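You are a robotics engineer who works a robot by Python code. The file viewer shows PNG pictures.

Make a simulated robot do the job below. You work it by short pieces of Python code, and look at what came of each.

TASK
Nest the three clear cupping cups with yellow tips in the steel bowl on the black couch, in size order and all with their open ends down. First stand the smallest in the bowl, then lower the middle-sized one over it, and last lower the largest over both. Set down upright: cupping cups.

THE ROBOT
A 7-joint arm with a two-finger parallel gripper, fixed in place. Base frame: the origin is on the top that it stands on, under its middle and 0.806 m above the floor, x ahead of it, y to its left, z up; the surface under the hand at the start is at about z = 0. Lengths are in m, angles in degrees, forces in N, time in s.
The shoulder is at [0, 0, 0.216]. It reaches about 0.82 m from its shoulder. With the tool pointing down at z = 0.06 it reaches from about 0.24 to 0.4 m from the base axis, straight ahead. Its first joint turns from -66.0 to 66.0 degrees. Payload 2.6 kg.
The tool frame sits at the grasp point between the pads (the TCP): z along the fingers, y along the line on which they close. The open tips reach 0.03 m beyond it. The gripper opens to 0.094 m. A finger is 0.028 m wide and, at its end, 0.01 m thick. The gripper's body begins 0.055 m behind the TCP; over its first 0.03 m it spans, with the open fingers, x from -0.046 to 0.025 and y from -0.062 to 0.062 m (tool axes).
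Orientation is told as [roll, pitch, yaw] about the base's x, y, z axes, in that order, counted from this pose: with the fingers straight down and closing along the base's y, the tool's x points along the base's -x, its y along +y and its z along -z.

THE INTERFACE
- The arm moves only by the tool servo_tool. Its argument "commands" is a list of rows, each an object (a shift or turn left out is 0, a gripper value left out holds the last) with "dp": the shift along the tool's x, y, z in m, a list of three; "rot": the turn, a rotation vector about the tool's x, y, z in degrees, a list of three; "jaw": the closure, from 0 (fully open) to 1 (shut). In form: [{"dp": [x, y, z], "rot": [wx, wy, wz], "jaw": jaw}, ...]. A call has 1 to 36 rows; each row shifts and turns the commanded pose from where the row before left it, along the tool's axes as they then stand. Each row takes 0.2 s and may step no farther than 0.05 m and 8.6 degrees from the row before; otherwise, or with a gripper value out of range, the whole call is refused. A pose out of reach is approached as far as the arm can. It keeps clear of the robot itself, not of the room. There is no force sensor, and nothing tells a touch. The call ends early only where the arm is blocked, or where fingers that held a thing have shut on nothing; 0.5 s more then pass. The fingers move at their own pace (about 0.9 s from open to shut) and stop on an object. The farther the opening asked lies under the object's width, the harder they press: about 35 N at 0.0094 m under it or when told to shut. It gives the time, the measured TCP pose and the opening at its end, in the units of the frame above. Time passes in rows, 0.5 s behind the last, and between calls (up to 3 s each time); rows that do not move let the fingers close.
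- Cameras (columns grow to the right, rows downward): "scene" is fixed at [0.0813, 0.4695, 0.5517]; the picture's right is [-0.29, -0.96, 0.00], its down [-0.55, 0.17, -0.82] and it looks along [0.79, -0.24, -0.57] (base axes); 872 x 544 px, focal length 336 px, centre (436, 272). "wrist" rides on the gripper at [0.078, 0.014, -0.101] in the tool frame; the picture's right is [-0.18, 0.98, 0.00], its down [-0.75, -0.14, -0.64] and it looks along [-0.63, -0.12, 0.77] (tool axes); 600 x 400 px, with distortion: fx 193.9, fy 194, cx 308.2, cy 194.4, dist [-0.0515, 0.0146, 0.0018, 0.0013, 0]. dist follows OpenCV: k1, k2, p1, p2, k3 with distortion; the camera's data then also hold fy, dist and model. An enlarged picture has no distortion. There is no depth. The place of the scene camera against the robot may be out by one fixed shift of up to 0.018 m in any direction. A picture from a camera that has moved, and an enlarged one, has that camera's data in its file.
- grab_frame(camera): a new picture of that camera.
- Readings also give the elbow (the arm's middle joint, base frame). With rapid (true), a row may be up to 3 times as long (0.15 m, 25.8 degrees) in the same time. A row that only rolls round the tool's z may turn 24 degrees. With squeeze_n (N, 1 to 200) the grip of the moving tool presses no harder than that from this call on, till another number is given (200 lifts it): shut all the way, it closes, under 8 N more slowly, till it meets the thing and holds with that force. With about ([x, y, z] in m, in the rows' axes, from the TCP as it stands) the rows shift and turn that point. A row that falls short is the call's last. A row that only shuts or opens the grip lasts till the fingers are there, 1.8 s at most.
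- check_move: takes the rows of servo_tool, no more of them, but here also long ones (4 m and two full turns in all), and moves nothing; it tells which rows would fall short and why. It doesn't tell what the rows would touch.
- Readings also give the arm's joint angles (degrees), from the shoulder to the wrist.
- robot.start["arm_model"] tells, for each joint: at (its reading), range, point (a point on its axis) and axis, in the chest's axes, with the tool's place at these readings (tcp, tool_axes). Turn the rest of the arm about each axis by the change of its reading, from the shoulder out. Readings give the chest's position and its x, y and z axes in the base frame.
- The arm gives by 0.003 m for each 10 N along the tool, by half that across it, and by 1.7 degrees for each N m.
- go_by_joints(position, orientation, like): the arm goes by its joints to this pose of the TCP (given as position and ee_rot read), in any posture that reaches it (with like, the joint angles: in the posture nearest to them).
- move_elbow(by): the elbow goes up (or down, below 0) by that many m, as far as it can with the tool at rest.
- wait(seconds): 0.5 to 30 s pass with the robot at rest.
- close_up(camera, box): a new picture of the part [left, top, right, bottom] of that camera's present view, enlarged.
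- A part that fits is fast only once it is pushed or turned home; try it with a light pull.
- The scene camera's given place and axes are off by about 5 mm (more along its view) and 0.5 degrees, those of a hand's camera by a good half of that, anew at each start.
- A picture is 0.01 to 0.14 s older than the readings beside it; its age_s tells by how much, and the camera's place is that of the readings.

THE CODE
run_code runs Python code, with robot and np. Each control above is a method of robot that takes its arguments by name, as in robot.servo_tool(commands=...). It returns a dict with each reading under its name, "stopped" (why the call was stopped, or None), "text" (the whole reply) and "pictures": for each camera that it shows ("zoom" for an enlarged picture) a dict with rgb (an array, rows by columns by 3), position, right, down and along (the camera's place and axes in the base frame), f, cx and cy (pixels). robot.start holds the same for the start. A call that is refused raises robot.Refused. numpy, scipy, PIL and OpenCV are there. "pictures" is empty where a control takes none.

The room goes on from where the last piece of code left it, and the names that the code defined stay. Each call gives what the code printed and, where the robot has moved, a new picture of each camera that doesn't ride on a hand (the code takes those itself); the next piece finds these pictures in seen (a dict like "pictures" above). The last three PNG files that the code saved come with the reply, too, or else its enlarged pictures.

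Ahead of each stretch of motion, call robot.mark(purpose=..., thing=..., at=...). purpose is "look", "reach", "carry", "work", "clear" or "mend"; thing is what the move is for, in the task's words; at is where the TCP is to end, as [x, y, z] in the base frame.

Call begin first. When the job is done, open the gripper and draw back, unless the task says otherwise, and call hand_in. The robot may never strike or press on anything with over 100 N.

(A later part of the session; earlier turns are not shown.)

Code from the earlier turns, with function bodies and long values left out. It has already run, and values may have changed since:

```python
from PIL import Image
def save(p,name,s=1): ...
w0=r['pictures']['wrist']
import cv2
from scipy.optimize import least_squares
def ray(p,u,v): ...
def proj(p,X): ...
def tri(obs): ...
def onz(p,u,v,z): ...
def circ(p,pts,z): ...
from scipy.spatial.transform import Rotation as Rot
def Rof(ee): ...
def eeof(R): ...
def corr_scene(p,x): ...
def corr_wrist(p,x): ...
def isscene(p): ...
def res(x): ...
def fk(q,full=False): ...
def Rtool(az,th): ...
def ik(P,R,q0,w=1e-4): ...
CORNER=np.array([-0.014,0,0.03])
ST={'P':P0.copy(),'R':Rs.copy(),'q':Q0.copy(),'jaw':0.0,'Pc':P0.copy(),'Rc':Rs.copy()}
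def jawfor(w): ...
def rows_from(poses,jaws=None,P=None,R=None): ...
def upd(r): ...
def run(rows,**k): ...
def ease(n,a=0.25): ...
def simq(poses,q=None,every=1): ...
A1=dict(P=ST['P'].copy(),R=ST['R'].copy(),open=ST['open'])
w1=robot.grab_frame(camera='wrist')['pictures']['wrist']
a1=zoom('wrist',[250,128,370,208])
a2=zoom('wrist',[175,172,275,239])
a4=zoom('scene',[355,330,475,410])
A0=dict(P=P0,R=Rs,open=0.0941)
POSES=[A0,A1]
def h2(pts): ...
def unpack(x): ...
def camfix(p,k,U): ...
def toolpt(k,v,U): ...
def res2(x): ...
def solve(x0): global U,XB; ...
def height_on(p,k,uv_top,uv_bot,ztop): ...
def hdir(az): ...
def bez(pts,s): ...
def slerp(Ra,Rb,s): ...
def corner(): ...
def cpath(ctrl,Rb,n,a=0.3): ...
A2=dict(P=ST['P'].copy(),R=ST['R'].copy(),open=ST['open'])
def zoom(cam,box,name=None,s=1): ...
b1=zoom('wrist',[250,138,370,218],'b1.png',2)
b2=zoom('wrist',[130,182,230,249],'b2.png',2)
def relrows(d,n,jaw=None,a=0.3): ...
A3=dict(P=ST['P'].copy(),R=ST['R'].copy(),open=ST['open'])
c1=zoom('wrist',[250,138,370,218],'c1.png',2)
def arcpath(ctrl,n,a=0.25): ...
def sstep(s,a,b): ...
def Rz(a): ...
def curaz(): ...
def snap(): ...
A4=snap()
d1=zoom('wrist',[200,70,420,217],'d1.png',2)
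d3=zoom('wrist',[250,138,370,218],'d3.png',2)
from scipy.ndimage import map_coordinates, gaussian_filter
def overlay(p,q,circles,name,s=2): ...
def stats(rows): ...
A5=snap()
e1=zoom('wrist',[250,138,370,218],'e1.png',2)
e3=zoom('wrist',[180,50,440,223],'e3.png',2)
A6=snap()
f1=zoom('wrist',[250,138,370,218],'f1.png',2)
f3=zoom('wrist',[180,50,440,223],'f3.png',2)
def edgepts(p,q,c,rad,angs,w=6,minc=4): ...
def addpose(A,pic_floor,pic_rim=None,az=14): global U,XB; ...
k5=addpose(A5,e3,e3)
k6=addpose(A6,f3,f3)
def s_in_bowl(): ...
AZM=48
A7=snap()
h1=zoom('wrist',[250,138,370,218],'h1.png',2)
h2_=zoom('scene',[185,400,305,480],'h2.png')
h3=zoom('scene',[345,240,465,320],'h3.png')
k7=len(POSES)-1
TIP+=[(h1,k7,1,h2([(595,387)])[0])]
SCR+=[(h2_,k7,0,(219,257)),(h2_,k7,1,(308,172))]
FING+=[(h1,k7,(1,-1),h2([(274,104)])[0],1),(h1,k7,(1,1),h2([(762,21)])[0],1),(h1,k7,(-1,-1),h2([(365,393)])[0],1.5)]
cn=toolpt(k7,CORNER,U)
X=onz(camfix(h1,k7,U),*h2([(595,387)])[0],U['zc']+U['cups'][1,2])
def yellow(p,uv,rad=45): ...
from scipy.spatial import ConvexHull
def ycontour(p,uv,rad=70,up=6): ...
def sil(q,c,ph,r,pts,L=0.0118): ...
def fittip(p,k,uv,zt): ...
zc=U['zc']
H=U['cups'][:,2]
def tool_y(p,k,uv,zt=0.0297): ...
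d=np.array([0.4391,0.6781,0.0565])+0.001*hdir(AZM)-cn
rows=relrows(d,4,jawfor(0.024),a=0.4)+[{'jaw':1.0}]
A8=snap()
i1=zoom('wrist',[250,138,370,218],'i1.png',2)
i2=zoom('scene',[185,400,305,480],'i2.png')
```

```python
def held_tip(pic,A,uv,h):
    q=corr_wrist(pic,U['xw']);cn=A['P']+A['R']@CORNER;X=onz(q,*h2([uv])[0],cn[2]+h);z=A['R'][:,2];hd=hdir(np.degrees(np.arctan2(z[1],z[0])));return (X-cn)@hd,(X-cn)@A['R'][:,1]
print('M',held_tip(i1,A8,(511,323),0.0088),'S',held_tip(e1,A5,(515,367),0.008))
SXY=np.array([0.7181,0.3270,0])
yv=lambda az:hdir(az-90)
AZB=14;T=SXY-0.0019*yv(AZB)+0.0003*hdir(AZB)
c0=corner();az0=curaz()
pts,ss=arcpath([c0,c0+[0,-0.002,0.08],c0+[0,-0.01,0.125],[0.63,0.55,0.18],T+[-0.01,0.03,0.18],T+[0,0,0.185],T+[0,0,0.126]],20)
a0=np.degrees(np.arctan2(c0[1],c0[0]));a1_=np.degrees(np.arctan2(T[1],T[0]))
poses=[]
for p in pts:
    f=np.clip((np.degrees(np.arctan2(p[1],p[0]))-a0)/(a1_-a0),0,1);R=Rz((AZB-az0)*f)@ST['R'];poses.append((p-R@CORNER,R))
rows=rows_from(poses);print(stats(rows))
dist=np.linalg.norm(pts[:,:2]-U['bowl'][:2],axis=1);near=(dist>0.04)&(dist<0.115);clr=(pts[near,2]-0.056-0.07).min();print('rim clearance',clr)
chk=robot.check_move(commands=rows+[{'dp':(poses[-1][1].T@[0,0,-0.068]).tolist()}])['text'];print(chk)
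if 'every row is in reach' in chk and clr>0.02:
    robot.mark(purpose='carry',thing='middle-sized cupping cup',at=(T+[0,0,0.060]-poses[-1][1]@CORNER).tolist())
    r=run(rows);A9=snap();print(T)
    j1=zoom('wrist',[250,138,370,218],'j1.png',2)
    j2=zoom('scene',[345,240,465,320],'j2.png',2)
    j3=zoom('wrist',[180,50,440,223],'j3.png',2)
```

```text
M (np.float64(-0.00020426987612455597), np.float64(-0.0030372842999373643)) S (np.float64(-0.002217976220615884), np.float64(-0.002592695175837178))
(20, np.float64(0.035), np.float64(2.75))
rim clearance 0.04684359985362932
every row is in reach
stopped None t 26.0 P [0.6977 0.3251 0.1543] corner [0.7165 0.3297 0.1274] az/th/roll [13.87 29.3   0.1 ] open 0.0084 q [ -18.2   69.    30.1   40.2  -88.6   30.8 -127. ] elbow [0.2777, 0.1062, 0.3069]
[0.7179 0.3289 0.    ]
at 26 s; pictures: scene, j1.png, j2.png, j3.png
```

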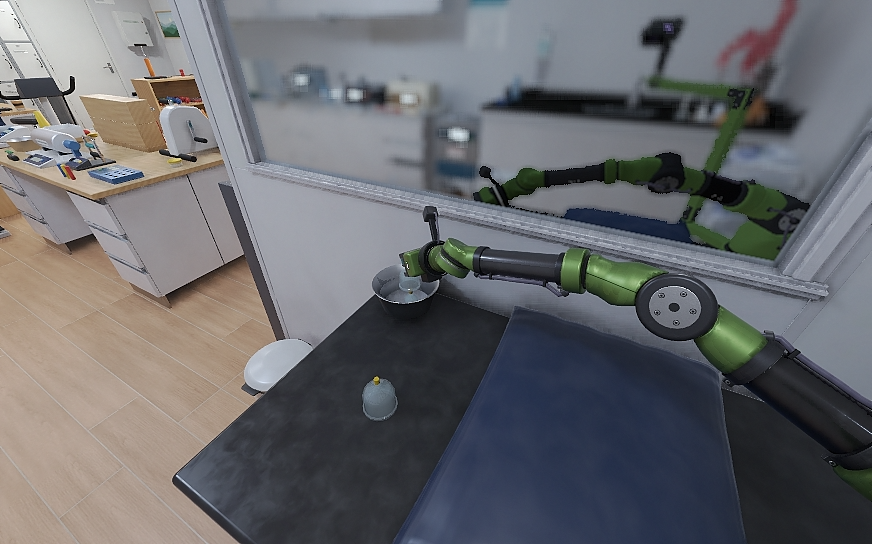

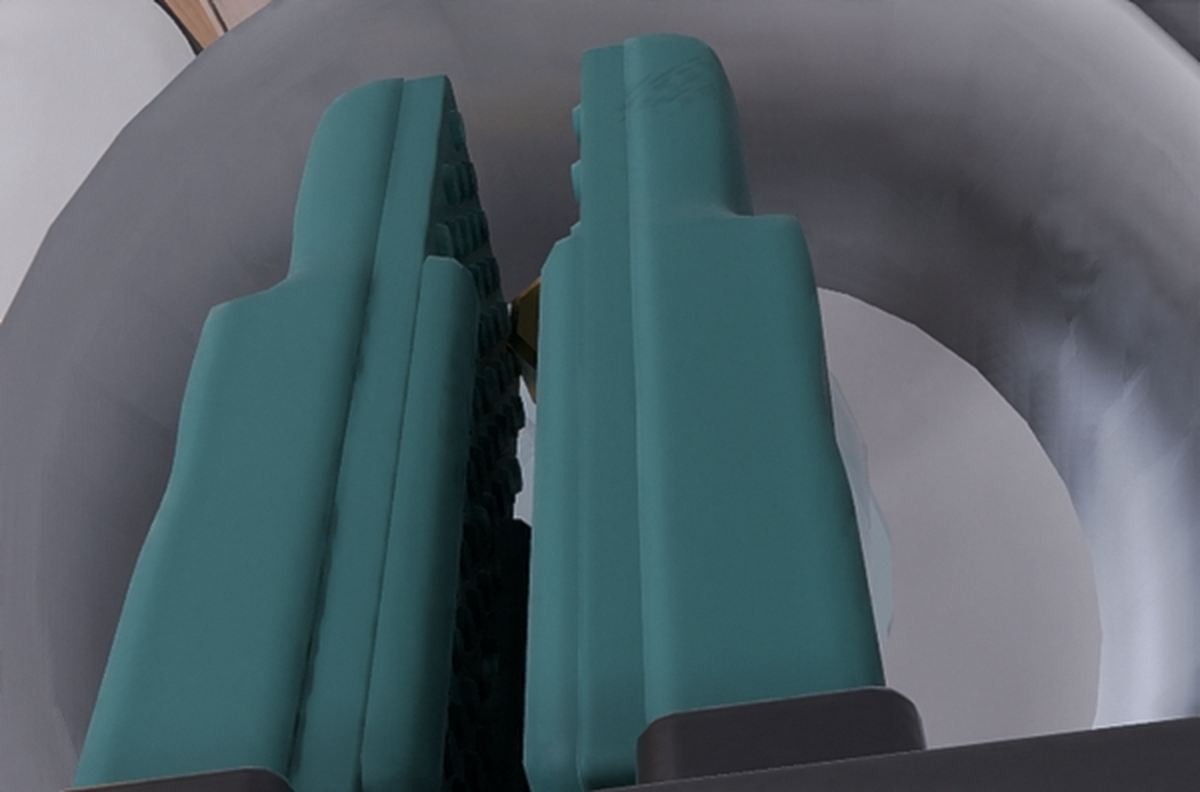

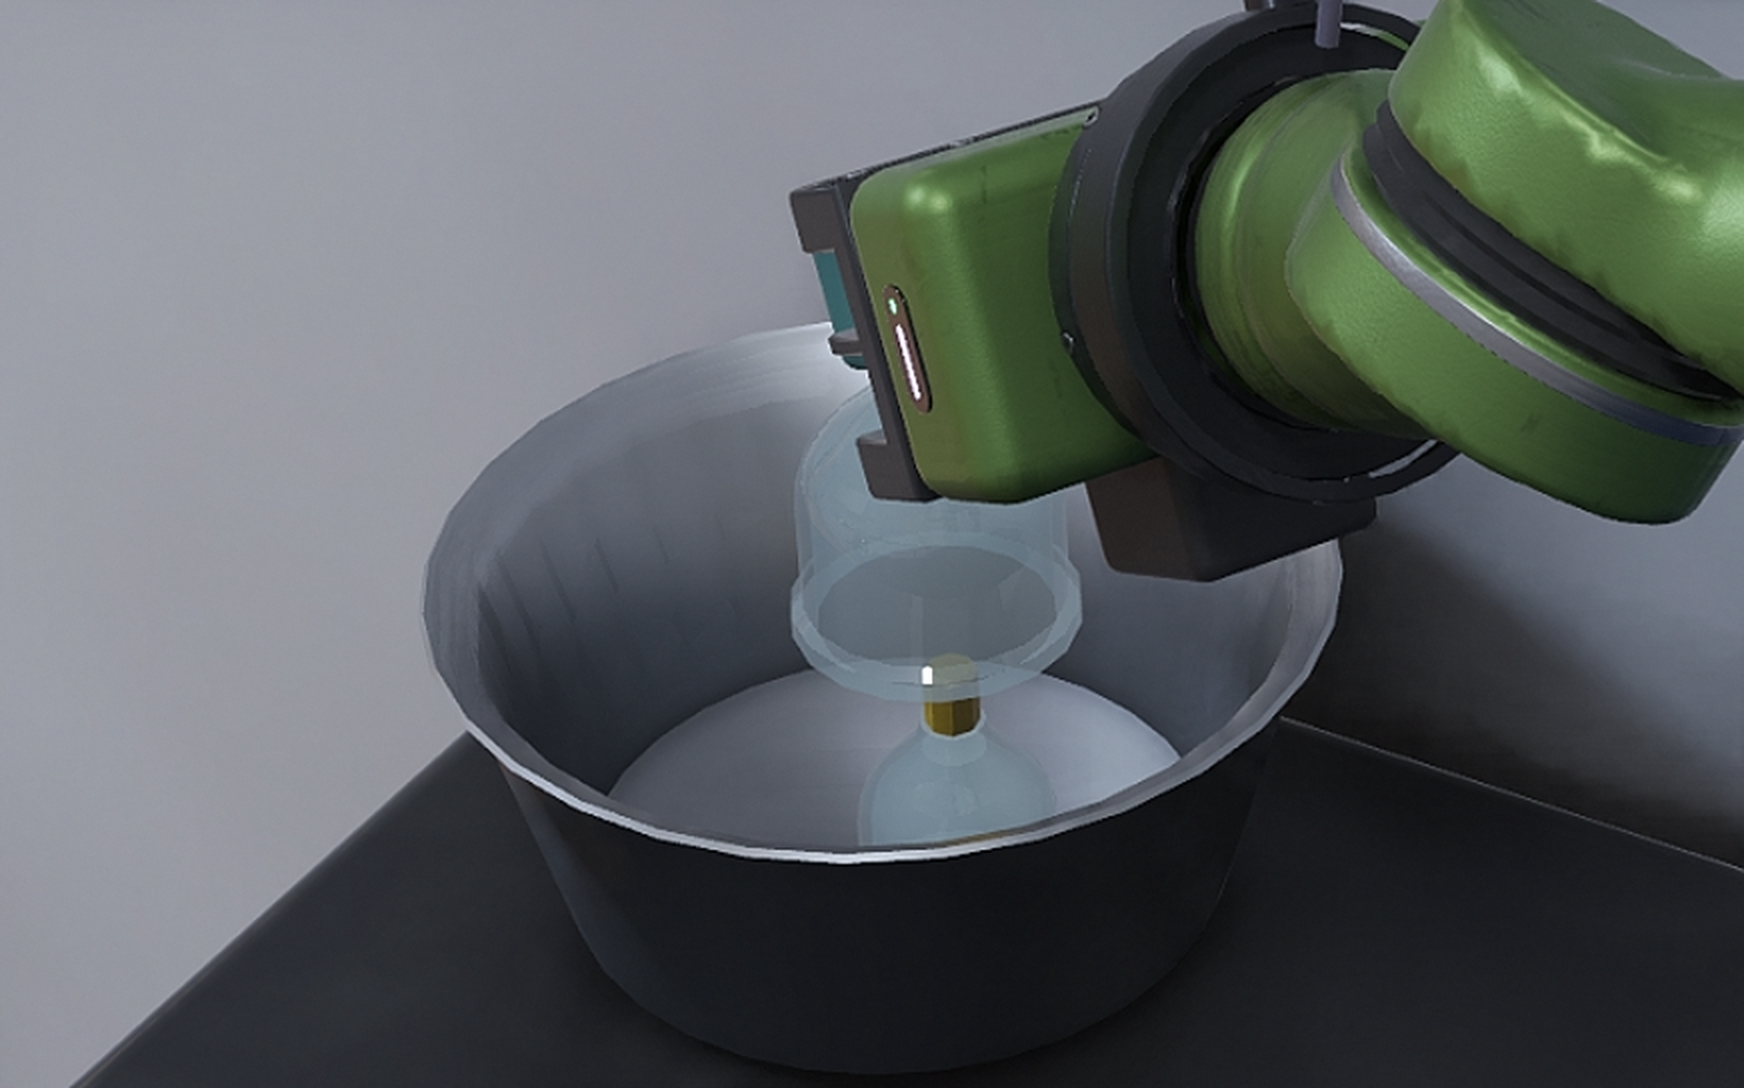

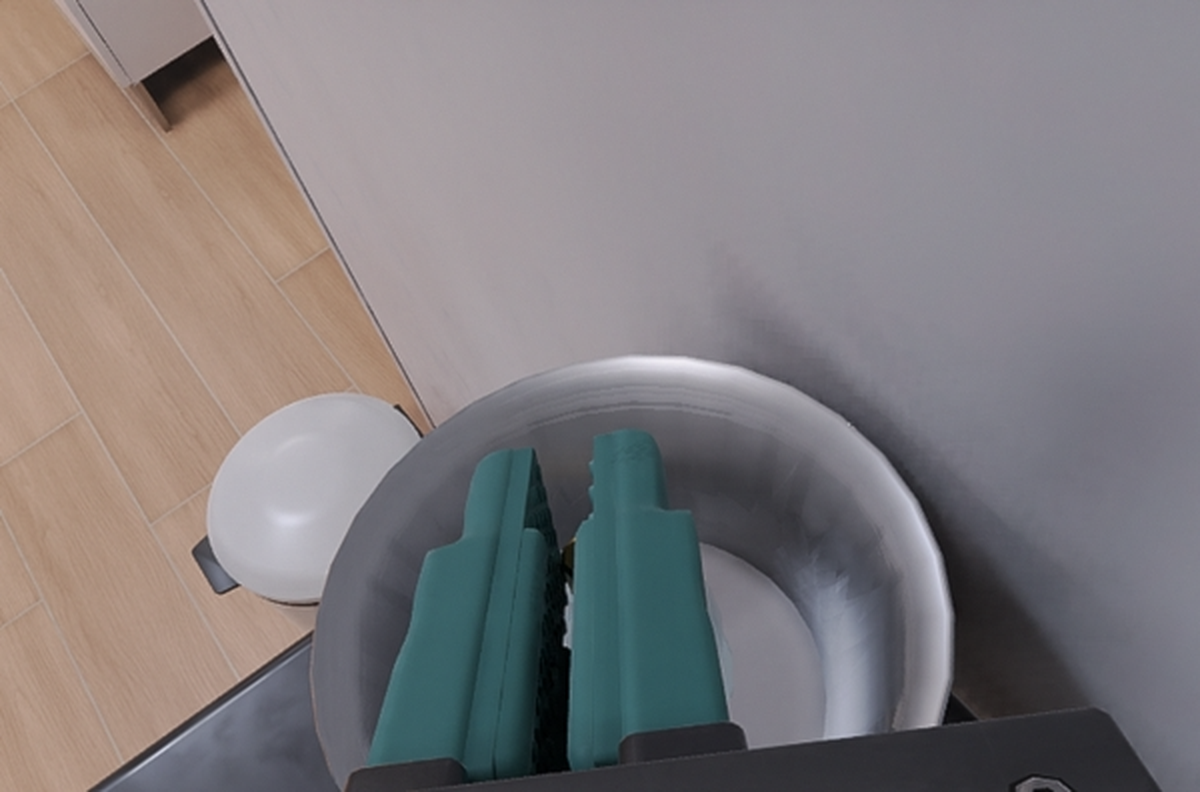

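```python
FING=[f for f in FING if f[1]==0 or f[0] is a4]+[(a1,1,(1,-1),(135.5,101.5),3),(a1,1,(1,1),(382,60),3),(h1,k7,(-1,-1),h2([(365,393)])[0],3)]
k9=addpose(A9,j1,j3)
solve(XB)
def S_pos(): return tri([(camfix(f1,k6,U),*h2([(559,346)])[0]),(camfix(h3,0,U),475.5,334)])[0]
SP=S_pos();print('S',SP)
# rim centre of the held middle cup in tool coordinates, from the grasp
cg=A8['P']+A8['R']@CORNER
def held_vec(A,fwd,lat,dz):
    z=A['R'][:,2];az=np.degrees(np.arctan2(z[1],z[0]));return CORNER+A['R'].T@(fwd*hdir(az)+lat*yv(az)+[0,0,dz])
vM=held_vec(A8,-0.0002,0.0017,U['zc']-0.0564)
rimc=toolpt(k9,vM,U);print('M rim via wrist',rimc,'offset',rimc[:2]-SP[:2])
q=camfix(j2,0,U)
mp=h2([(792,628),(808,656),(840,682),(885,698),(928,701),(980,696),(1025,680),(1062,652),(1081,622)])
def circ_fixed(q,pts,z,rad):
    P=np.array([onz(q,u,v,z)[:2] for u,v in pts]);return least_squares(lambda x:np.linalg.norm(P-x,axis=1)-rad,P.mean(0)+0.5*rad*(P.mean(0)-q['position'][:2])/np.linalg.norm(P.mean(0)-q['position'][:2])).x
print('M rim via scene',circ(q,mp,rimc[2]),circ_fixed(q,mp,rimc[2],U['cups'][1,3]))
vS=held_vec(A3,-0.0022,0.002,U['zc']-0.0458);rs=toolpt(3,vS,U)
sp=h2([(834,578),(848,603),(878,623),(915,634),(950,636),(990,629),(1028,612),(1052,590)])
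print('S check at hover',rs,circ(q,sp,rs[2]),circ_fixed(q,sp,rs[2],U['cups'][0,3]),'S set down',toolpt(k5,vS,U))
overlay(j2,q,[(rimc,0.026,(255,255,0)),(rimc,0.0212,(255,0,0)),(np.r_[SP[:2],rimc[2]],0.02,(0,255,0))],'o.png',3)
Image.open('o.png').crop((1050,600,1800,1350)).resize((1200,1200),Image.LANCZOS).save('o.png')
```

```text
pose 7 8 21
cost 117.70046088796009 385 max 3.7573819654778076 21
xs [-0.0073 -0.0098  0.0055 -0.0047 -0.0051 -0.0024] +- [0.0007 0.0009 0.001  0.0013 0.0013 0.0013]
xw [ 0.0031  0.0037 -0.0007  0.0001  0.0015 -0.0032] +- [0.0002 0.0004 0.0007 0.0021 0.0014 0.0016]
zc 0.0007049500590090555 +- 0.0009471299352280572
cups [[0.4228 0.3542 0.0533 0.0201]
 [0.4389 0.6778 0.0651 0.0262]
 [0.4604 0.448  0.0761 0.0317]] +- [[0.0006 0.0003 0.0007 0.0002]
 [0.0006 0.0007 0.0004 0.0003]
 [0.0006 0.0003 0.0006 0.0003]]
g [ 0.0246 -0.0644  0.0217  0.0396  0.0133  0.0296  0.0011] +- [0.0004 0.0006 0.0001 0.0001 0.0003 0.0005 0.0003]
bowl [0.7339 0.3351 0.0681 0.083  0.0613 0.0595 0.0023] +- [0.0007 0.0004 0.0007 0.0002 0.0007 0.0002 0.0008]
pe [[ 0.0001  0.0002  0.0004  0.0009  0.0079  0.0003]
 [ 0.0008 -0.0002 -0.0007  0.0003 -0.0009  0.0002]
 [-0.0002  0.0005 -0.0007 -0.0006  0.0006  0.0001]
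 [ 0.0001  0.      0.0001 -0.0001 -0.0003  0.    ]
 [-0.0003  0.      0.0003  0.0003  0.0005  0.0001]
 [-0.0008 -0.0001 -0.0008 -0.0002  0.0012  0.    ]
 [-0.0002 -0.0001  0.0002 -0.0024  0.0046 -0.0005]
 [ 0.001  -0.0002  0.0005 -0.0005 -0.0015 -0.0002]] +- 
S [0.7178 0.327  0.0559]
M rim via wrist [0.7175 0.3275 0.0722] offset [-0.0003  0.0005]
M rim via scene (array([0.7134, 0.3299, 0.0256]), np.float64(0.0003015025120920792)) [0.7141 0.3298]
S check at hover [0.7176 0.3254 0.0802] (array([0.7153, 0.3273, 0.0199]), np.float64(0.00020171107743166203)) [0.7156 0.3272] S set down [0.7171 0.3268 0.0054]
at 26 s; pictures: o.png
```

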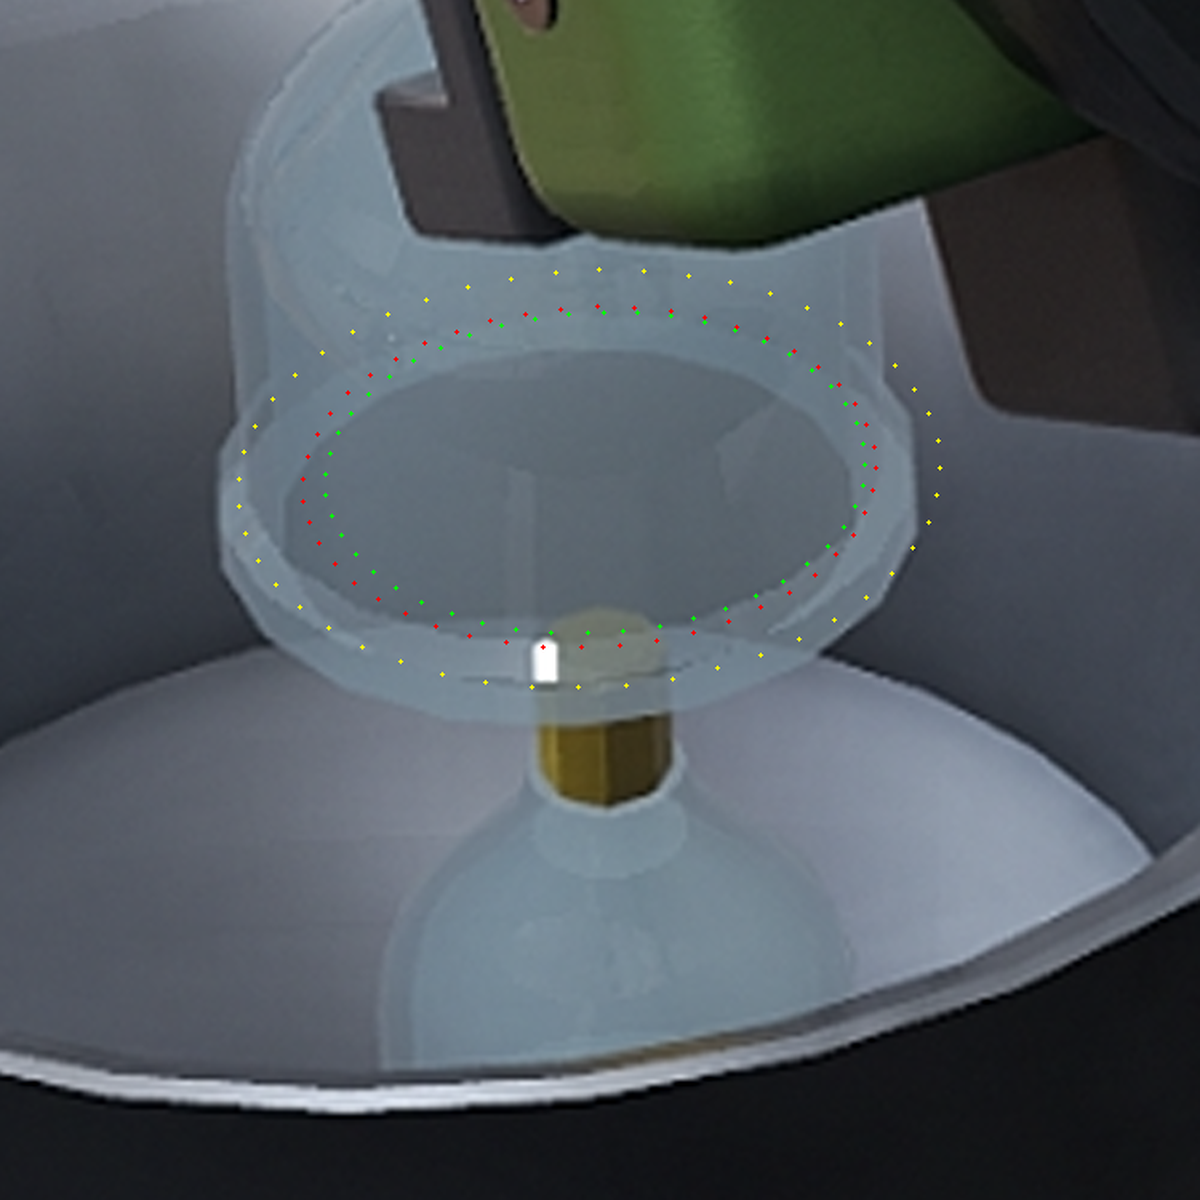

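```python
def crop(p,box,s,enh=True):
    im=np.asarray(p['rgb']).astype(np.float32)[box[1]:box[3],box[0]:box[2]]
    im=cv2.resize(im,None,fx=s,fy=s,interpolation=cv2.INTER_CUBIC)
    return im
bx_=(395,165,475,345)
A_=crop(i1,bx_,6);B_=crop(j1,bx_,6)
C_=np.clip((B_[...,1]-B_[...,0]+6)*16,0,255)[...,None].repeat(3,2)
Image.fromarray(np.clip(np.hstack([A_*1.6,(B_-70)*3.5,C_]),0,255).astype(np.uint8)).save('cmp.png')
print(proj(q,np.array([SP,SP-[0,0,0.031]]))*2+.5)
qw=camfix(j1,k9,U)
overlay(j1,qw,[(rimc,0.026,(255,255,0)),(rimc+[0,0,0.004],0.026,(255,0,0))],'o2.png',3)
qi=corr_wrist(i1,U['xw']);rc=A8['P']+A8['R']@vM
overlay(i1,qi,[(rc,0.026,(255,255,0)),(rc+[0,0,0.004],0.026,(255,0,0))],'o3.png',3)
a=Image.open('o2.png').crop((1100,450,1500,1050));b=Image.open('o3.png').crop((1100,450,1500,1050))
Image.fromarray(np.hstack([np.array(b),np.array(a)])).resize((1400,1050),Image.LANCZOS).save('o2.png')
overlay(h1,camfix(h1,k7,U),[(np.r_[U['cups'][1,:2],U['zc']],0.026,(255,255,0)),(np.r_[U['cups'][1,:2],U['zc']+0.004],0.026,(255,0,0))],'o3.png',2)
```

```text
[[951.3437 668.174 ]
 [957.9964 802.1236]]
at 26 s; pictures: cmp.png, o2.png, o3.png
```

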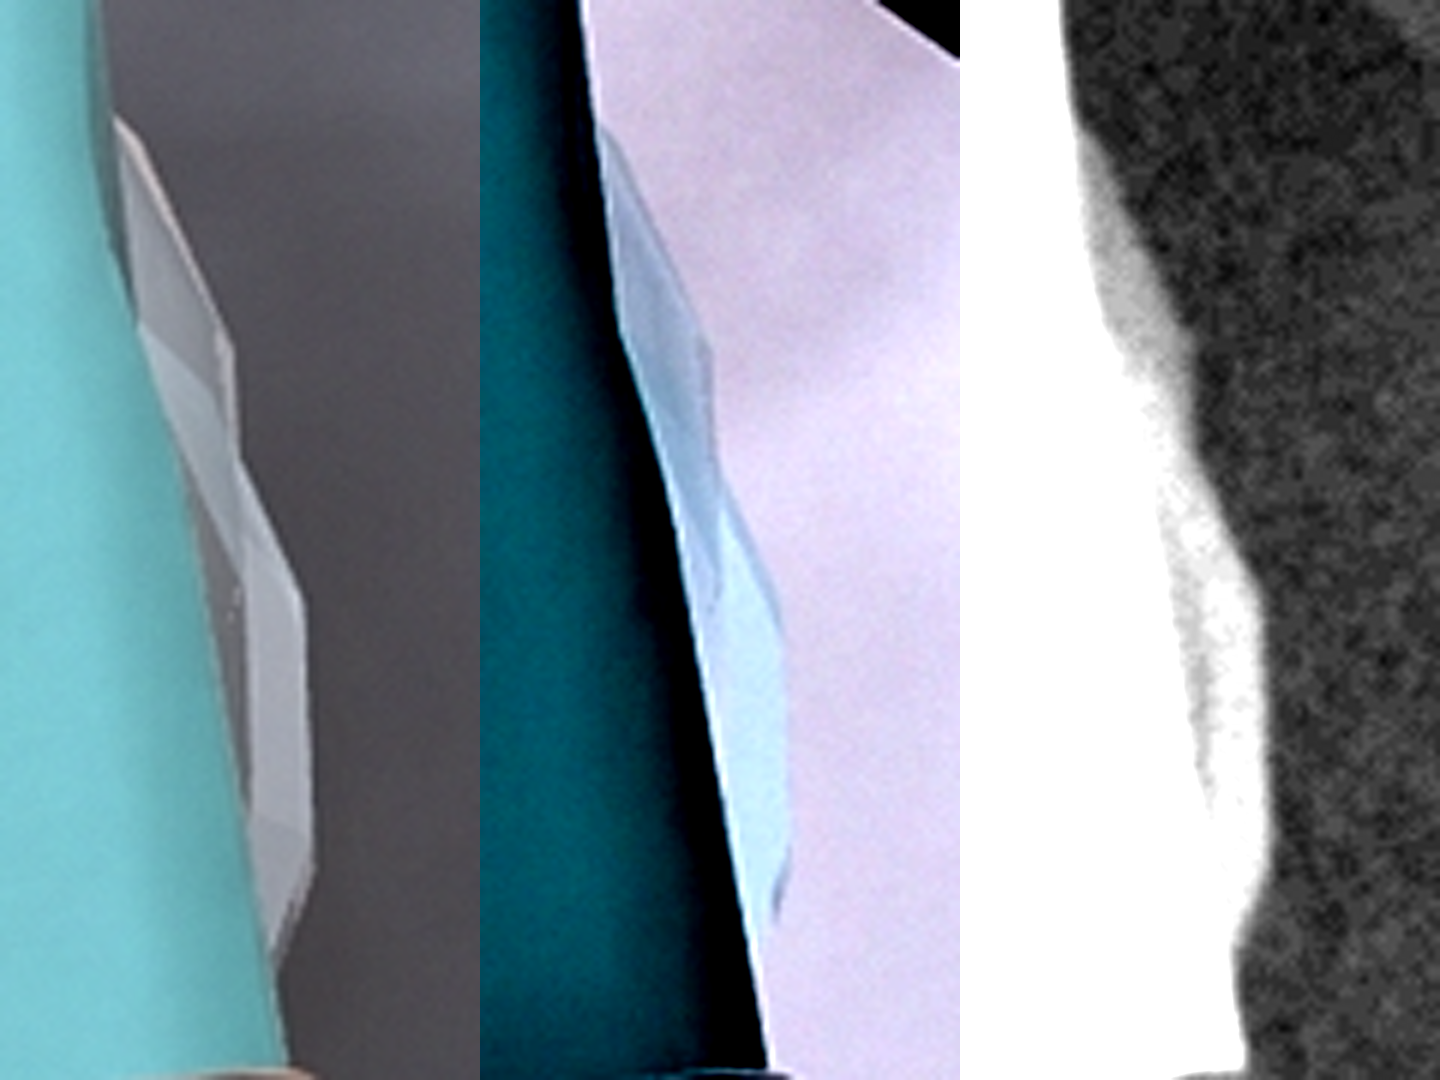

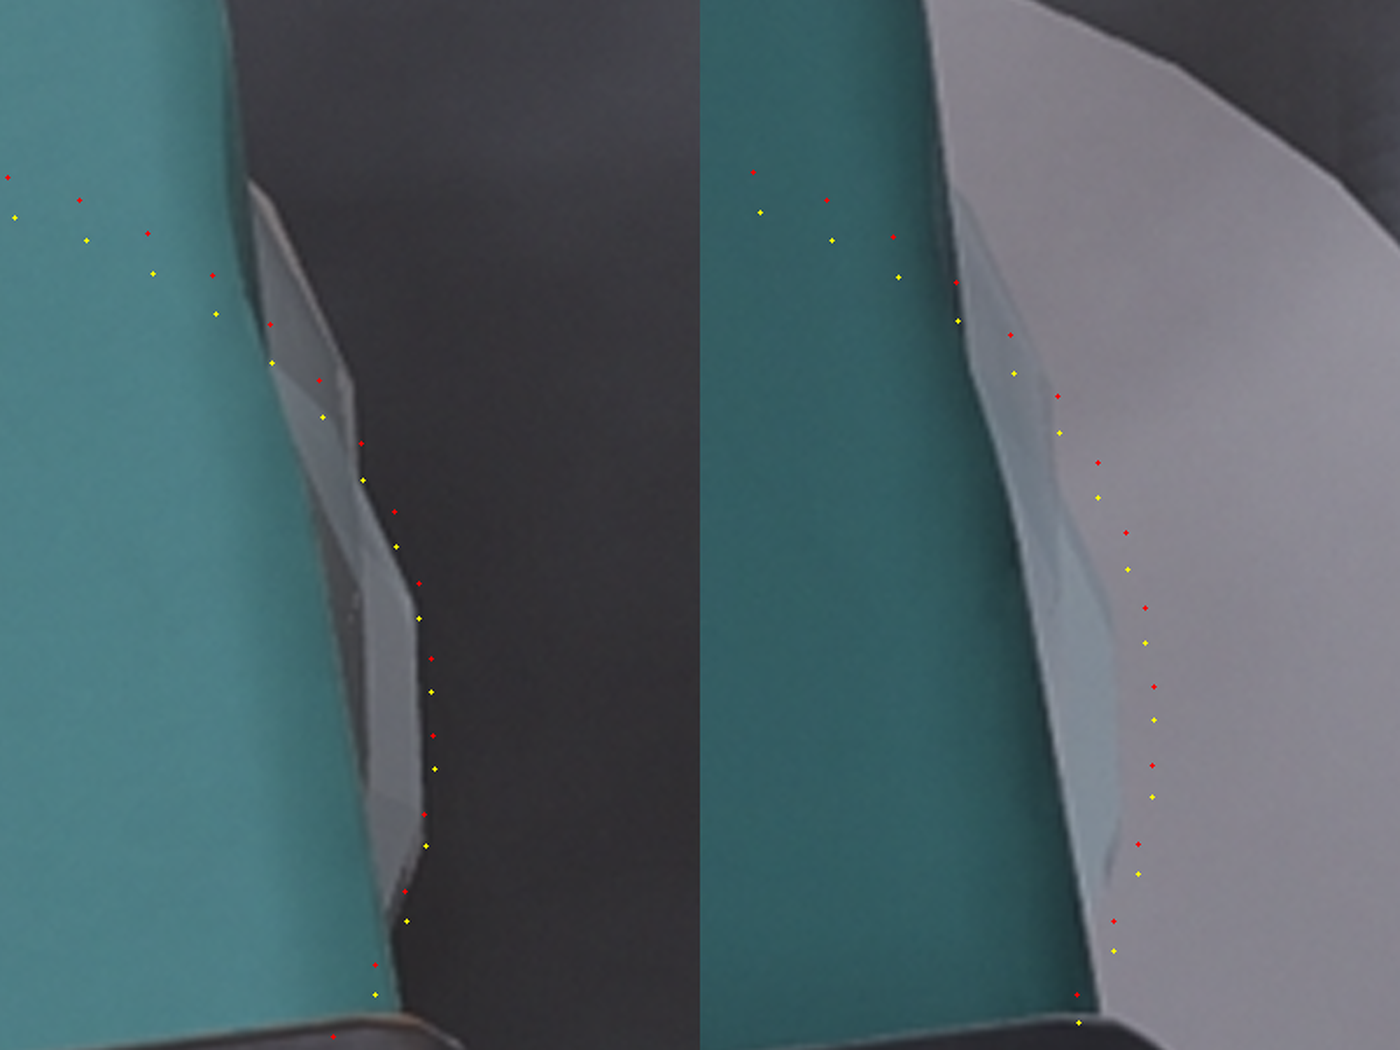

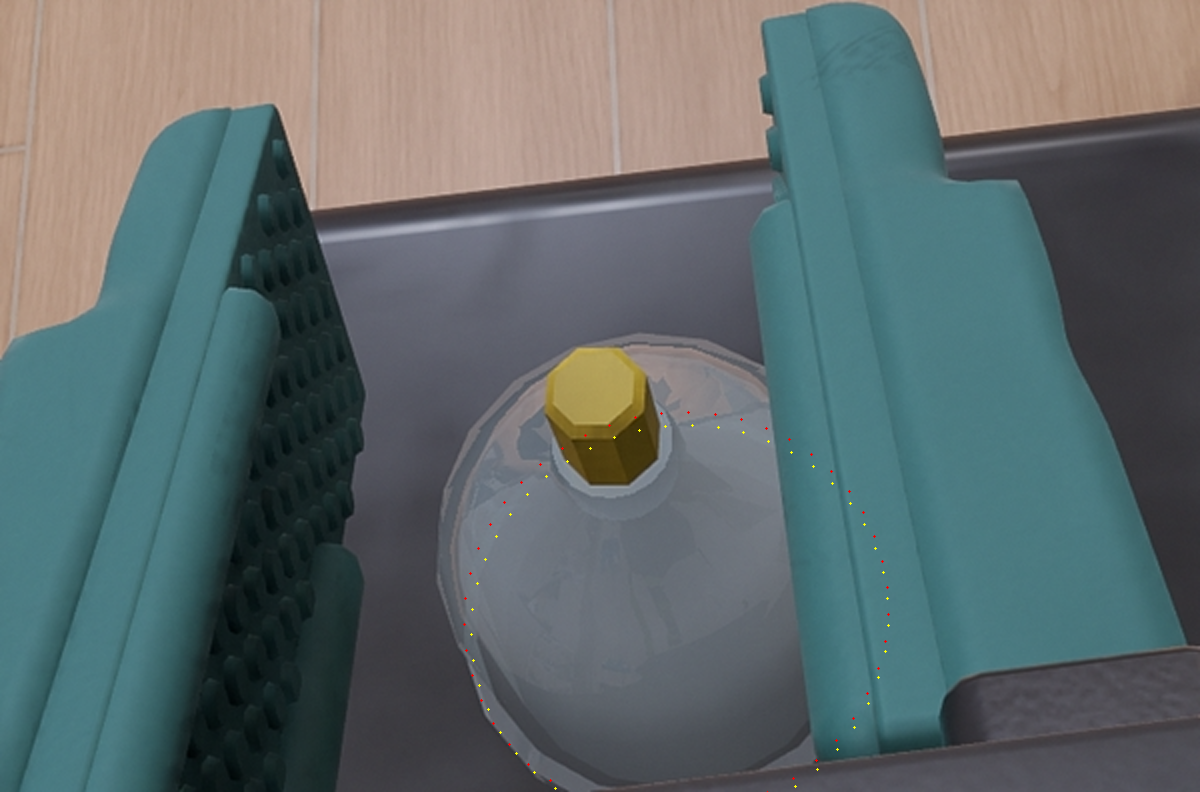

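```python
def camrel(p,A):
    C=np.c_[p['right'],p['down'],p['along']];return A['R'].T@(np.array(p['position'])-A['P']),A['R'].T@C
t0,C0=camrel(w0,A0)
for nm,p,A in (('w0',w0,A0),('w1',w1,A1),('a1',a1,A1),('b1',b1,A2),('c1',c1,A3),('d1',d1,A4),('d3',d3,A4),('e1',e1,A5),('e3',e3,A5),('f1',f1,A6),('f3',f3,A6),('h1',h1,A7),('i1',i1,A8),('j1',j1,A9),('j3',j3,A9)):
    t,C=camrel(p,A);print(nm,t,Rot.from_matrix(C@C0.T).as_rotvec(degrees=True).round(2),p['age_s'])
rr=robot.close_up(camera='wrist',box=[180,50,440,223]);print(rr['text'],[k for k in rr]);j4=rr['pictures']['zoom'];print(camrel(j4,A9)[0],np.abs(j4['rgb'].astype(int)-j3['rgb']).mean())
print(cv2.phaseCorrelate(j4['rgb'][:250,:,0].astype(np.float32),j3['rgb'][:250,:,0].astype(np.float32)))
j5=zoom('scene',[345,240,465,320]);print(cv2.phaseCorrelate(j5['rgb'][40:300,380:800,0].astype(np.float32),j2['rgb'][40:300,380:800,0].astype(np.float32)))
```

```text
w0 [ 0.0784  0.0141 -0.1012] [ 0. -0. -0.] 0.046
w1 [ 0.0772  0.0151 -0.1028] [-0.04  0.27 -0.04] 0.018
a1 [ 0.0772  0.0151 -0.1028] [-0.04  0.27 -0.04] 0.018
b1 [ 0.0796  0.0146 -0.1011] [ 0.05  0.1  -0.03] 0.025
c1 [ 0.0786  0.0151 -0.1023] [-0.13  0.27  0.  ] 0.037
d1 [ 0.0794  0.0148 -0.101 ] [-0.16 -0.   -0.07] 0.029
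d3 [ 0.0794  0.0148 -0.101 ] [-0.16 -0.   -0.07] 0.029
e1 [ 0.0781  0.0157 -0.0994] [-0.08  0.06 -0.02] 0.041
e3 [ 0.0781  0.0157 -0.0994] [-0.08  0.06 -0.02] 0.041
f1 [ 0.0788  0.0158 -0.1007] [-0.18  0.12  0.02] 0.023
f3 [ 0.0788  0.0158 -0.1007] [-0.18  0.12  0.02] 0.023
h1 [ 0.0783  0.0137 -0.1013] [-0.13  0.28 -0.  ] 0.014
i1 [ 0.0786  0.0152 -0.1021] [-0.18  0.13 -0.01] 0.042
j1 [ 0.0765  0.0147 -0.1002] [-0.07  0.15 -0.04] 0.015
j3 [ 0.0765  0.0147 -0.1002] [-0.07  0.15 -0.04] 0.015
2.19 times; it has an f, cx and cy of its own ['stopped', 'text', '2.19 times; it has an f, cx and cy of its own', 'pictures']
[ 0.0765  0.0147 -0.1002] 2.354212962962963
((0.0020690740835220822, -0.0065868136025670765), 0.9631598433939615)
((0.0038352454120342827, 0.004021514030597473), 0.9909587330942455)
at 26 s; pictures: 068_zoom.png, 069_zoom.png
```

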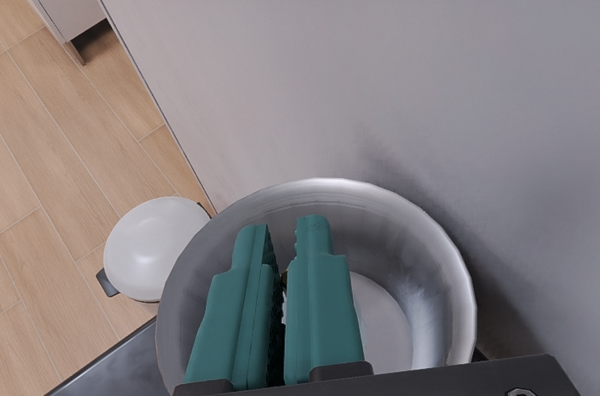

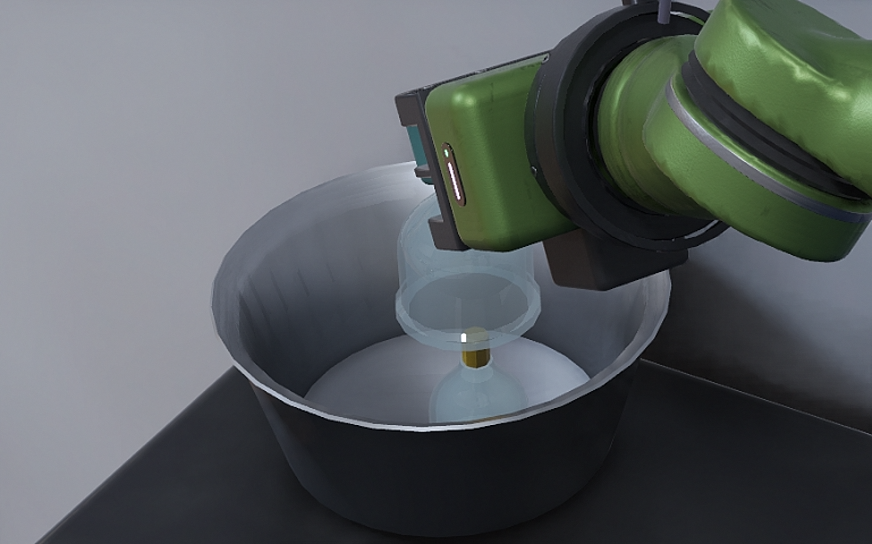

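```python
PAIRS=[(w0,A0),(a1,A1),(b1,A2),(c1,A3),(d1,A4),(e1,A5),(f1,A6),(h1,A7),(i1,A8),(j1,A9)]
TM=np.mean([camrel(p,A)[0] for p,A in PAIRS],0);CM=Rot.from_matrix([camrel(p,A)[1] for p,A in PAIRS]).mean().as_matrix()
def blend(p,A):
    if 'raw' in A: return
    Rc=Rot.from_matrix(np.c_[p['right'],p['down'],p['along']]@CM.T).as_matrix();R=slerp(A['R'],Rc,0.5);Pc=np.array(p['position'])-R@TM
    A['raw']=(A['P'].copy(),A['R'].copy());A['P']=(A['P']+Pc)/2;A['R']=R
for p,A in PAIRS: blend(p,A)
def camat(p,P,R,U):
    q=dict(p);q['position']=P+R@(TM+CM@U['xw'][:3]);q['right'],q['down'],q['along']=(R@CM@Rot.from_rotvec(U['xw'][3:]).as_matrix()).T;return q
def truepose(k,U):
    e=U['pe'][k];return POSES[k]['P']+e[:3],Rot.from_rotvec(e[3:]).as_matrix()@POSES[k]['R']
def camfix(p,k,U):
    if isscene(p): return corr_scene(p,U['xs'])
    return camat(p,*truepose(k,U),U)
POSES.append(A8);k8=len(POSES)-1;SCR+=[(i2,k8,0,(245.5,315.5)),(i2,k8,1,(331,232))]
solve(XB)
def held_tip(pic,A,uv,h):
    q=camat(pic,A['P'],A['R'],U);cn=A['P']+A['R']@CORNER;X=onz(q,*h2([uv])[0],cn[2]+h);z=A['R'][:,2];hd=hdir(np.degrees(np.arctan2(z[1],z[0])));return np.array([(X-cn)@hd,(X-cn)@A['R'][:,1]])
SP=S_pos();print('S',SP)
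g8=toolpt(k8,CORNER,U);hM=U['zc']+U['cups'][1,2]-g8[2];print('grasp corner',g8,'tip above',hM)
tM=held_tip(j1,A8,(511,323),hM-0.001);print('tip left flat',tM)
v1=held_tip(j1,A8,(891,532),U['zc']+0.003-g8[2]);v2=held_tip(j1,A8,(893.5,618),U['zc']+0.003-g8[2]);print('rim verts',v1,v2,np.linalg.norm(v1-v2))
vM=held_vec(A8,tM[0],tM[1]+0.0046,U['zc']-g8[2]);rimc=toolpt(k9,vM,U);print('M rim via wrist',rimc,'offset',rimc[:2]-SP[:2])
q=camfix(j2,0,U);print('M rim via scene',circ(q,mp,rimc[2]),circ_fixed(q,mp,rimc[2],U['cups'][1,3]))
g3z=(A3['P']+A3['R']@CORNER)[2];tS=held_tip(d3,A3,(515,367),U['zc']+U['cups'][0,2]-0.001-g3z)
vS=held_vec(A3,tS[0],tS[1]+0.0046,U['zc']-g3z);rs=toolpt(3,vS,U)
print('S check at hover',tS,g3z,rs,circ_fixed(q,sp,rs[2],U['cups'][0,3]),'S set down',toolpt(k5,vS,U))
```

```text
cost 87.81582729947871 395 max 3.488210857382153 394
xs [-0.0078 -0.0106  0.0042 -0.0038 -0.0065 -0.0009] +- [0.0007 0.0009 0.0009 0.0012 0.0011 0.0012]
xw [ 0.0022  0.0041  0.0002  0.0016  0.0026 -0.0055] +- [0.0002 0.0004 0.0006 0.0018 0.0014 0.0015]
zc -0.00018849001485703412 +- 0.000799944945279811
cups [[0.4235 0.3544 0.0532 0.0201]
 [0.4389 0.678  0.0651 0.0261]
 [0.4607 0.4483 0.0764 0.0317]] +- [[0.0005 0.0003 0.0006 0.0002]
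 [0.0005 0.0006 0.0004 0.0003]
 [0.0005 0.0003 0.0006 0.0003]]
g [ 0.0245 -0.064   0.0215  0.0393  0.0136  0.03    0.0009] +- [0.0004 0.0005 0.0001 0.0001 0.0002 0.0004 0.0002]
bowl [0.7341 0.336  0.0686 0.0829 0.0607 0.0596 0.0027] +- [0.0006 0.0004 0.0006 0.0002 0.0007 0.0002 0.0007]
pe [[ 0.0002  0.0006 -0.0002  0.0006  0.0035 -0.0005]
 [ 0.0001 -0.0002  0.     -0.0001  0.0003  0.0012]
 [ 0.0001  0.0004  0.     -0.0002  0.0001 -0.    ]
 [ 0.0002 -0.      0.0003 -0.0002 -0.0005 -0.    ]
 [-0.     -0.0001  0.0001  0.      0.0001 -0.0001]
 [-0.0004 -0.0004 -0.0005 -0.0005  0.0009 -0.0001]
 [-0.0003 -0.0004  0.0001 -0.0005  0.0022  0.0002]
 [ 0.0006 -0.0001  0.0001 -0.0004 -0.0011 -0.0001]
 [-0.0004  0.0007 -0.     -0.0003 -0.0002 -0.0005]] +- 
S [0.7176 0.3279 0.0558]
grasp corner [0.4392 0.6779 0.0566] tip above 0.008300091175756662
tip left flat [ 0.0009 -0.0044]
rim verts [0.002  0.0261] [-0.0078  0.025 ] 0.009929341187493062
M rim via wrist [0.7177 0.3295 0.0697] offset [0.0001 0.0016]
M rim via scene (array([0.7163, 0.3301, 0.0257]), np.float64(0.00030880254169159127)) [0.7168 0.33  ]
S check at hover [-0.0017 -0.0047] 0.046694164079920296 [0.7178 0.3275 0.079 ] [0.7168 0.3277] S set down [0.718  0.3285 0.0028]
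at 26 s; pictures: none, as the robot has not moved
```

```python
def descend(dxy,dz,n,a=0.4,lead=0.35):
    ss=ease(n,a);P=np.c_[np.outer(np.minimum(1,ss/lead),dxy),ss*dz];D=np.diff(np.vstack([np.zeros(3),P]),axis=0)
    return [{'dp':(ST['R'].T@d).tolist()} for d in D]
r=run(descend([0.0004,-0.0019],0.018-0.0697,7));A10=snap()
l1=zoom('wrist',[250,138,370,218],'l1.png',2)
l2=zoom('scene',[345,240,465,320],'l2.png')
l3=zoom('wrist',[180,50,440,223])
def locate(A,pf,pr):
    blend(pf,A);bx,by,bh,br,bb,bi,bz=U['bowl'];zc=U['zc'];obs=[]
    for p,z,rad in ((pf,zc+bz,bi),(pr,zc+bz,bi),(pr,zc+bh,br)):
        obs.append((p,z,rad,edgepts(p,camat(p,A['P'],A['R'],U),np.array([bx,by,z]),rad,14+np.arange(-110,111,5),w=9)))
    def f(e):
        P=A['P']+e[:3];R=Rot.from_rotvec(e[3:]).as_matrix()@A['R'];r=[*(e[:3]/0.0006),*(e[3:]/np.radians(0.12))]
        for p,z,rad,pts in obs:
            q=camat(p,P,R,U);r+=[(np.linalg.norm(onz(q,u,v,z)[:2]-[bx,by])-rad)/0.0006 for u,v in pts]
        return np.array(r)
    s_=least_squares(f,np.zeros(6),x_scale=1e-3,loss='soft_l1');e=s_.x;print('locate',[len(o[3]) for o in obs],e,np.median(np.abs(s_.fun)).round(2))
    return A['P']+e[:3],Rot.from_rotvec(e[3:]).as_matrix()@A['R']
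P,R=locate(A10,l1,l3);print('M rim',P+R@vM,'S',SP)
P6,R6=locate(A6,f1,f3);print('S by same method',onz(camat(f1,P6,R6,U),*h2([(559,346)])[0],SP[2]))
```

```text
stopped None t 27.5 P [0.6988 0.3226 0.106 ] corner [0.7176 0.3273 0.0792] az/th/roll [14.11 29.1  -0.05] open 0.0084 q [ -19.5   72.3   24.6   41.6  -94.    25.9 -114.5] elbow [0.2807, 0.1107, 0.2871]
locate [21, 21, 45] [ 0.0002  0.0007 -0.0009  0.0004 -0.      0.0002] 0.17
M rim [0.7182 0.3277 0.0209] S [0.7176 0.3279 0.0558]
locate [13, 25, 45] [-0.0005 -0.0005 -0.0005 -0.0006  0.0008 -0.0001] 0.16
S by same method [0.7176 0.3279 0.0558]
at 28 s; pictures: scene, l1.png, l2.png
```

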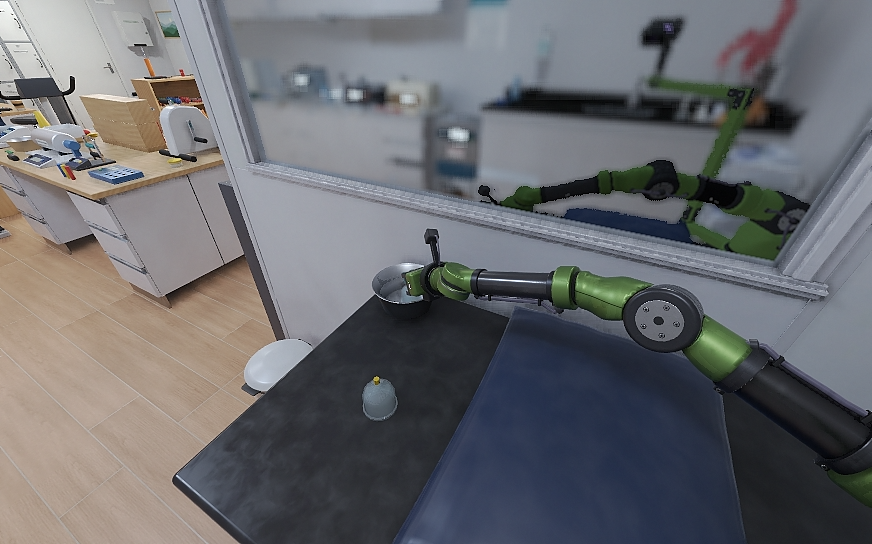

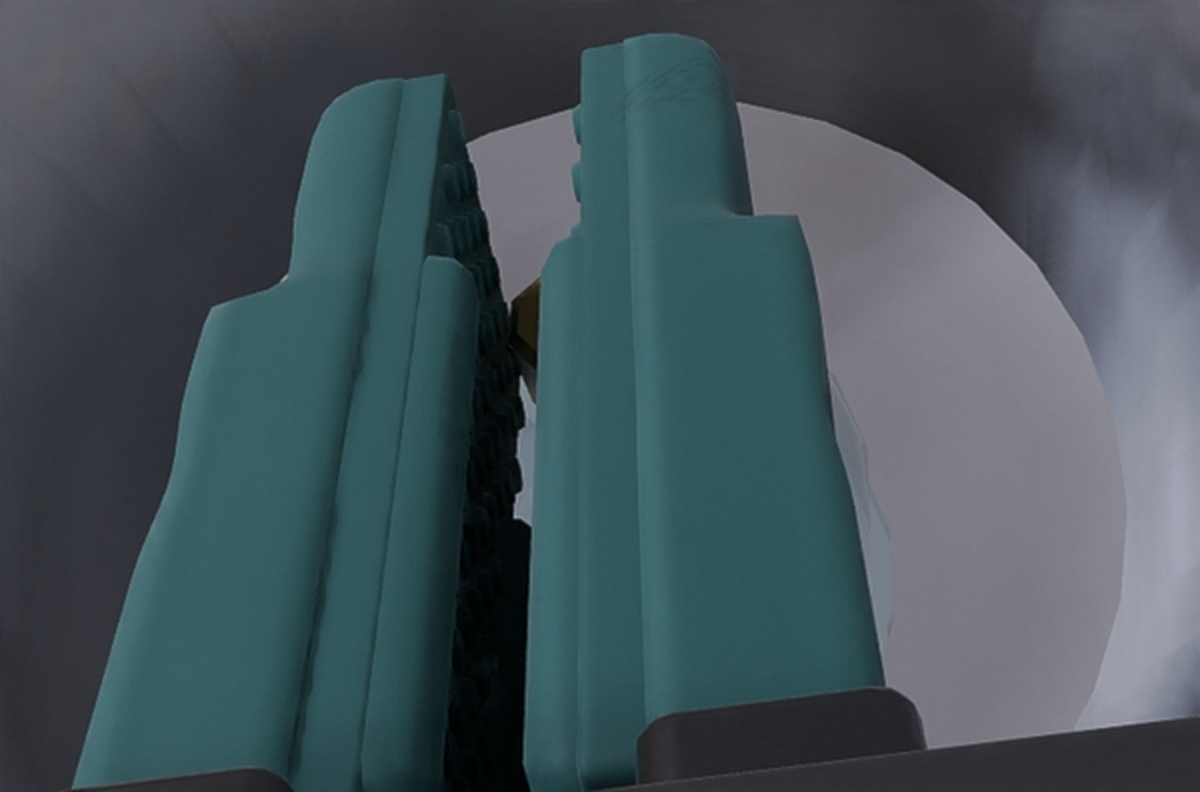

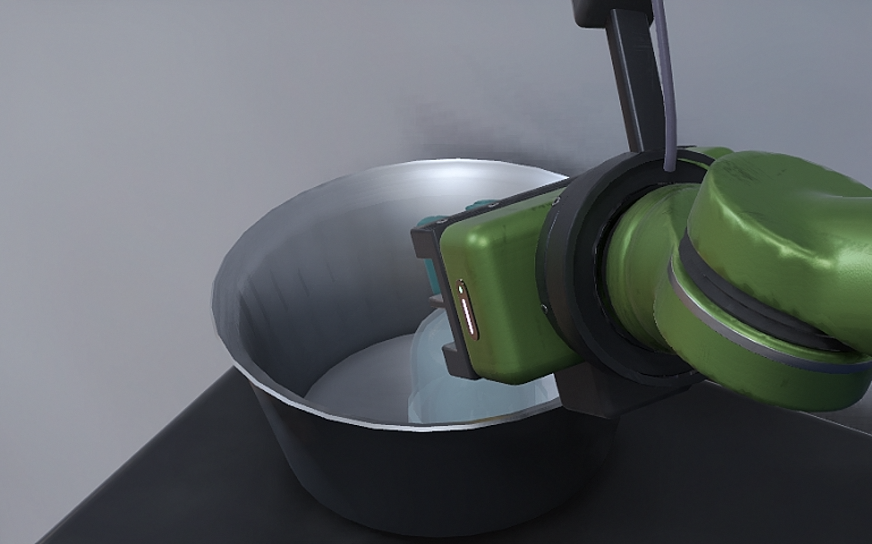

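```python
l4=zoom('wrist',[250,138,370,218]);l5=zoom('wrist',[180,50,440,223]);l6=zoom('scene',[345,240,465,320])
print(l4['position'],l1['position'],l1['age_s'],l4['age_s'])
print(cv2.phaseCorrelate(l6['rgb'][140:400,480:850,0].astype(np.float32),l2['rgb'][140:400,480:850,0].astype(np.float32)))
Ax=dict(P=A10['raw'][0].copy(),R=A10['raw'][1].copy());P,R=locate(Ax,l4,l5);print('M rim',P+R@vM)
Image.fromarray(np.clip((crop(l6,(380,280,640,450),5)-40)*2,0,255).astype(np.uint8)).save('c.png')
for v in ((-0.046,0,-0.07),(-0.025,0,-0.055),(-0.025,-0.05,-0.055)): X=P+R@np.array(v);print(X,np.linalg.norm(X[:2]-U['bowl'][:2]))
```

```text
[0.6526 0.295  0.2224] [0.6526 0.295  0.2224] 0.029 0.029
((0.5010817670050756, -0.0030439832768536235), 0.9855643149293499)
locate [21, 21, 45] [ 0.0002  0.0007 -0.0009  0.0004 -0.      0.0002] 0.17
M rim [0.7182 0.3277 0.0209]
[0.6175 0.3026 0.0982] 0.12124001149200897
[0.6401 0.3082 0.1093] 0.09795126144587489
[0.628  0.3567 0.1094] 0.10810060969254079
at 28 s; pictures: c.png
```

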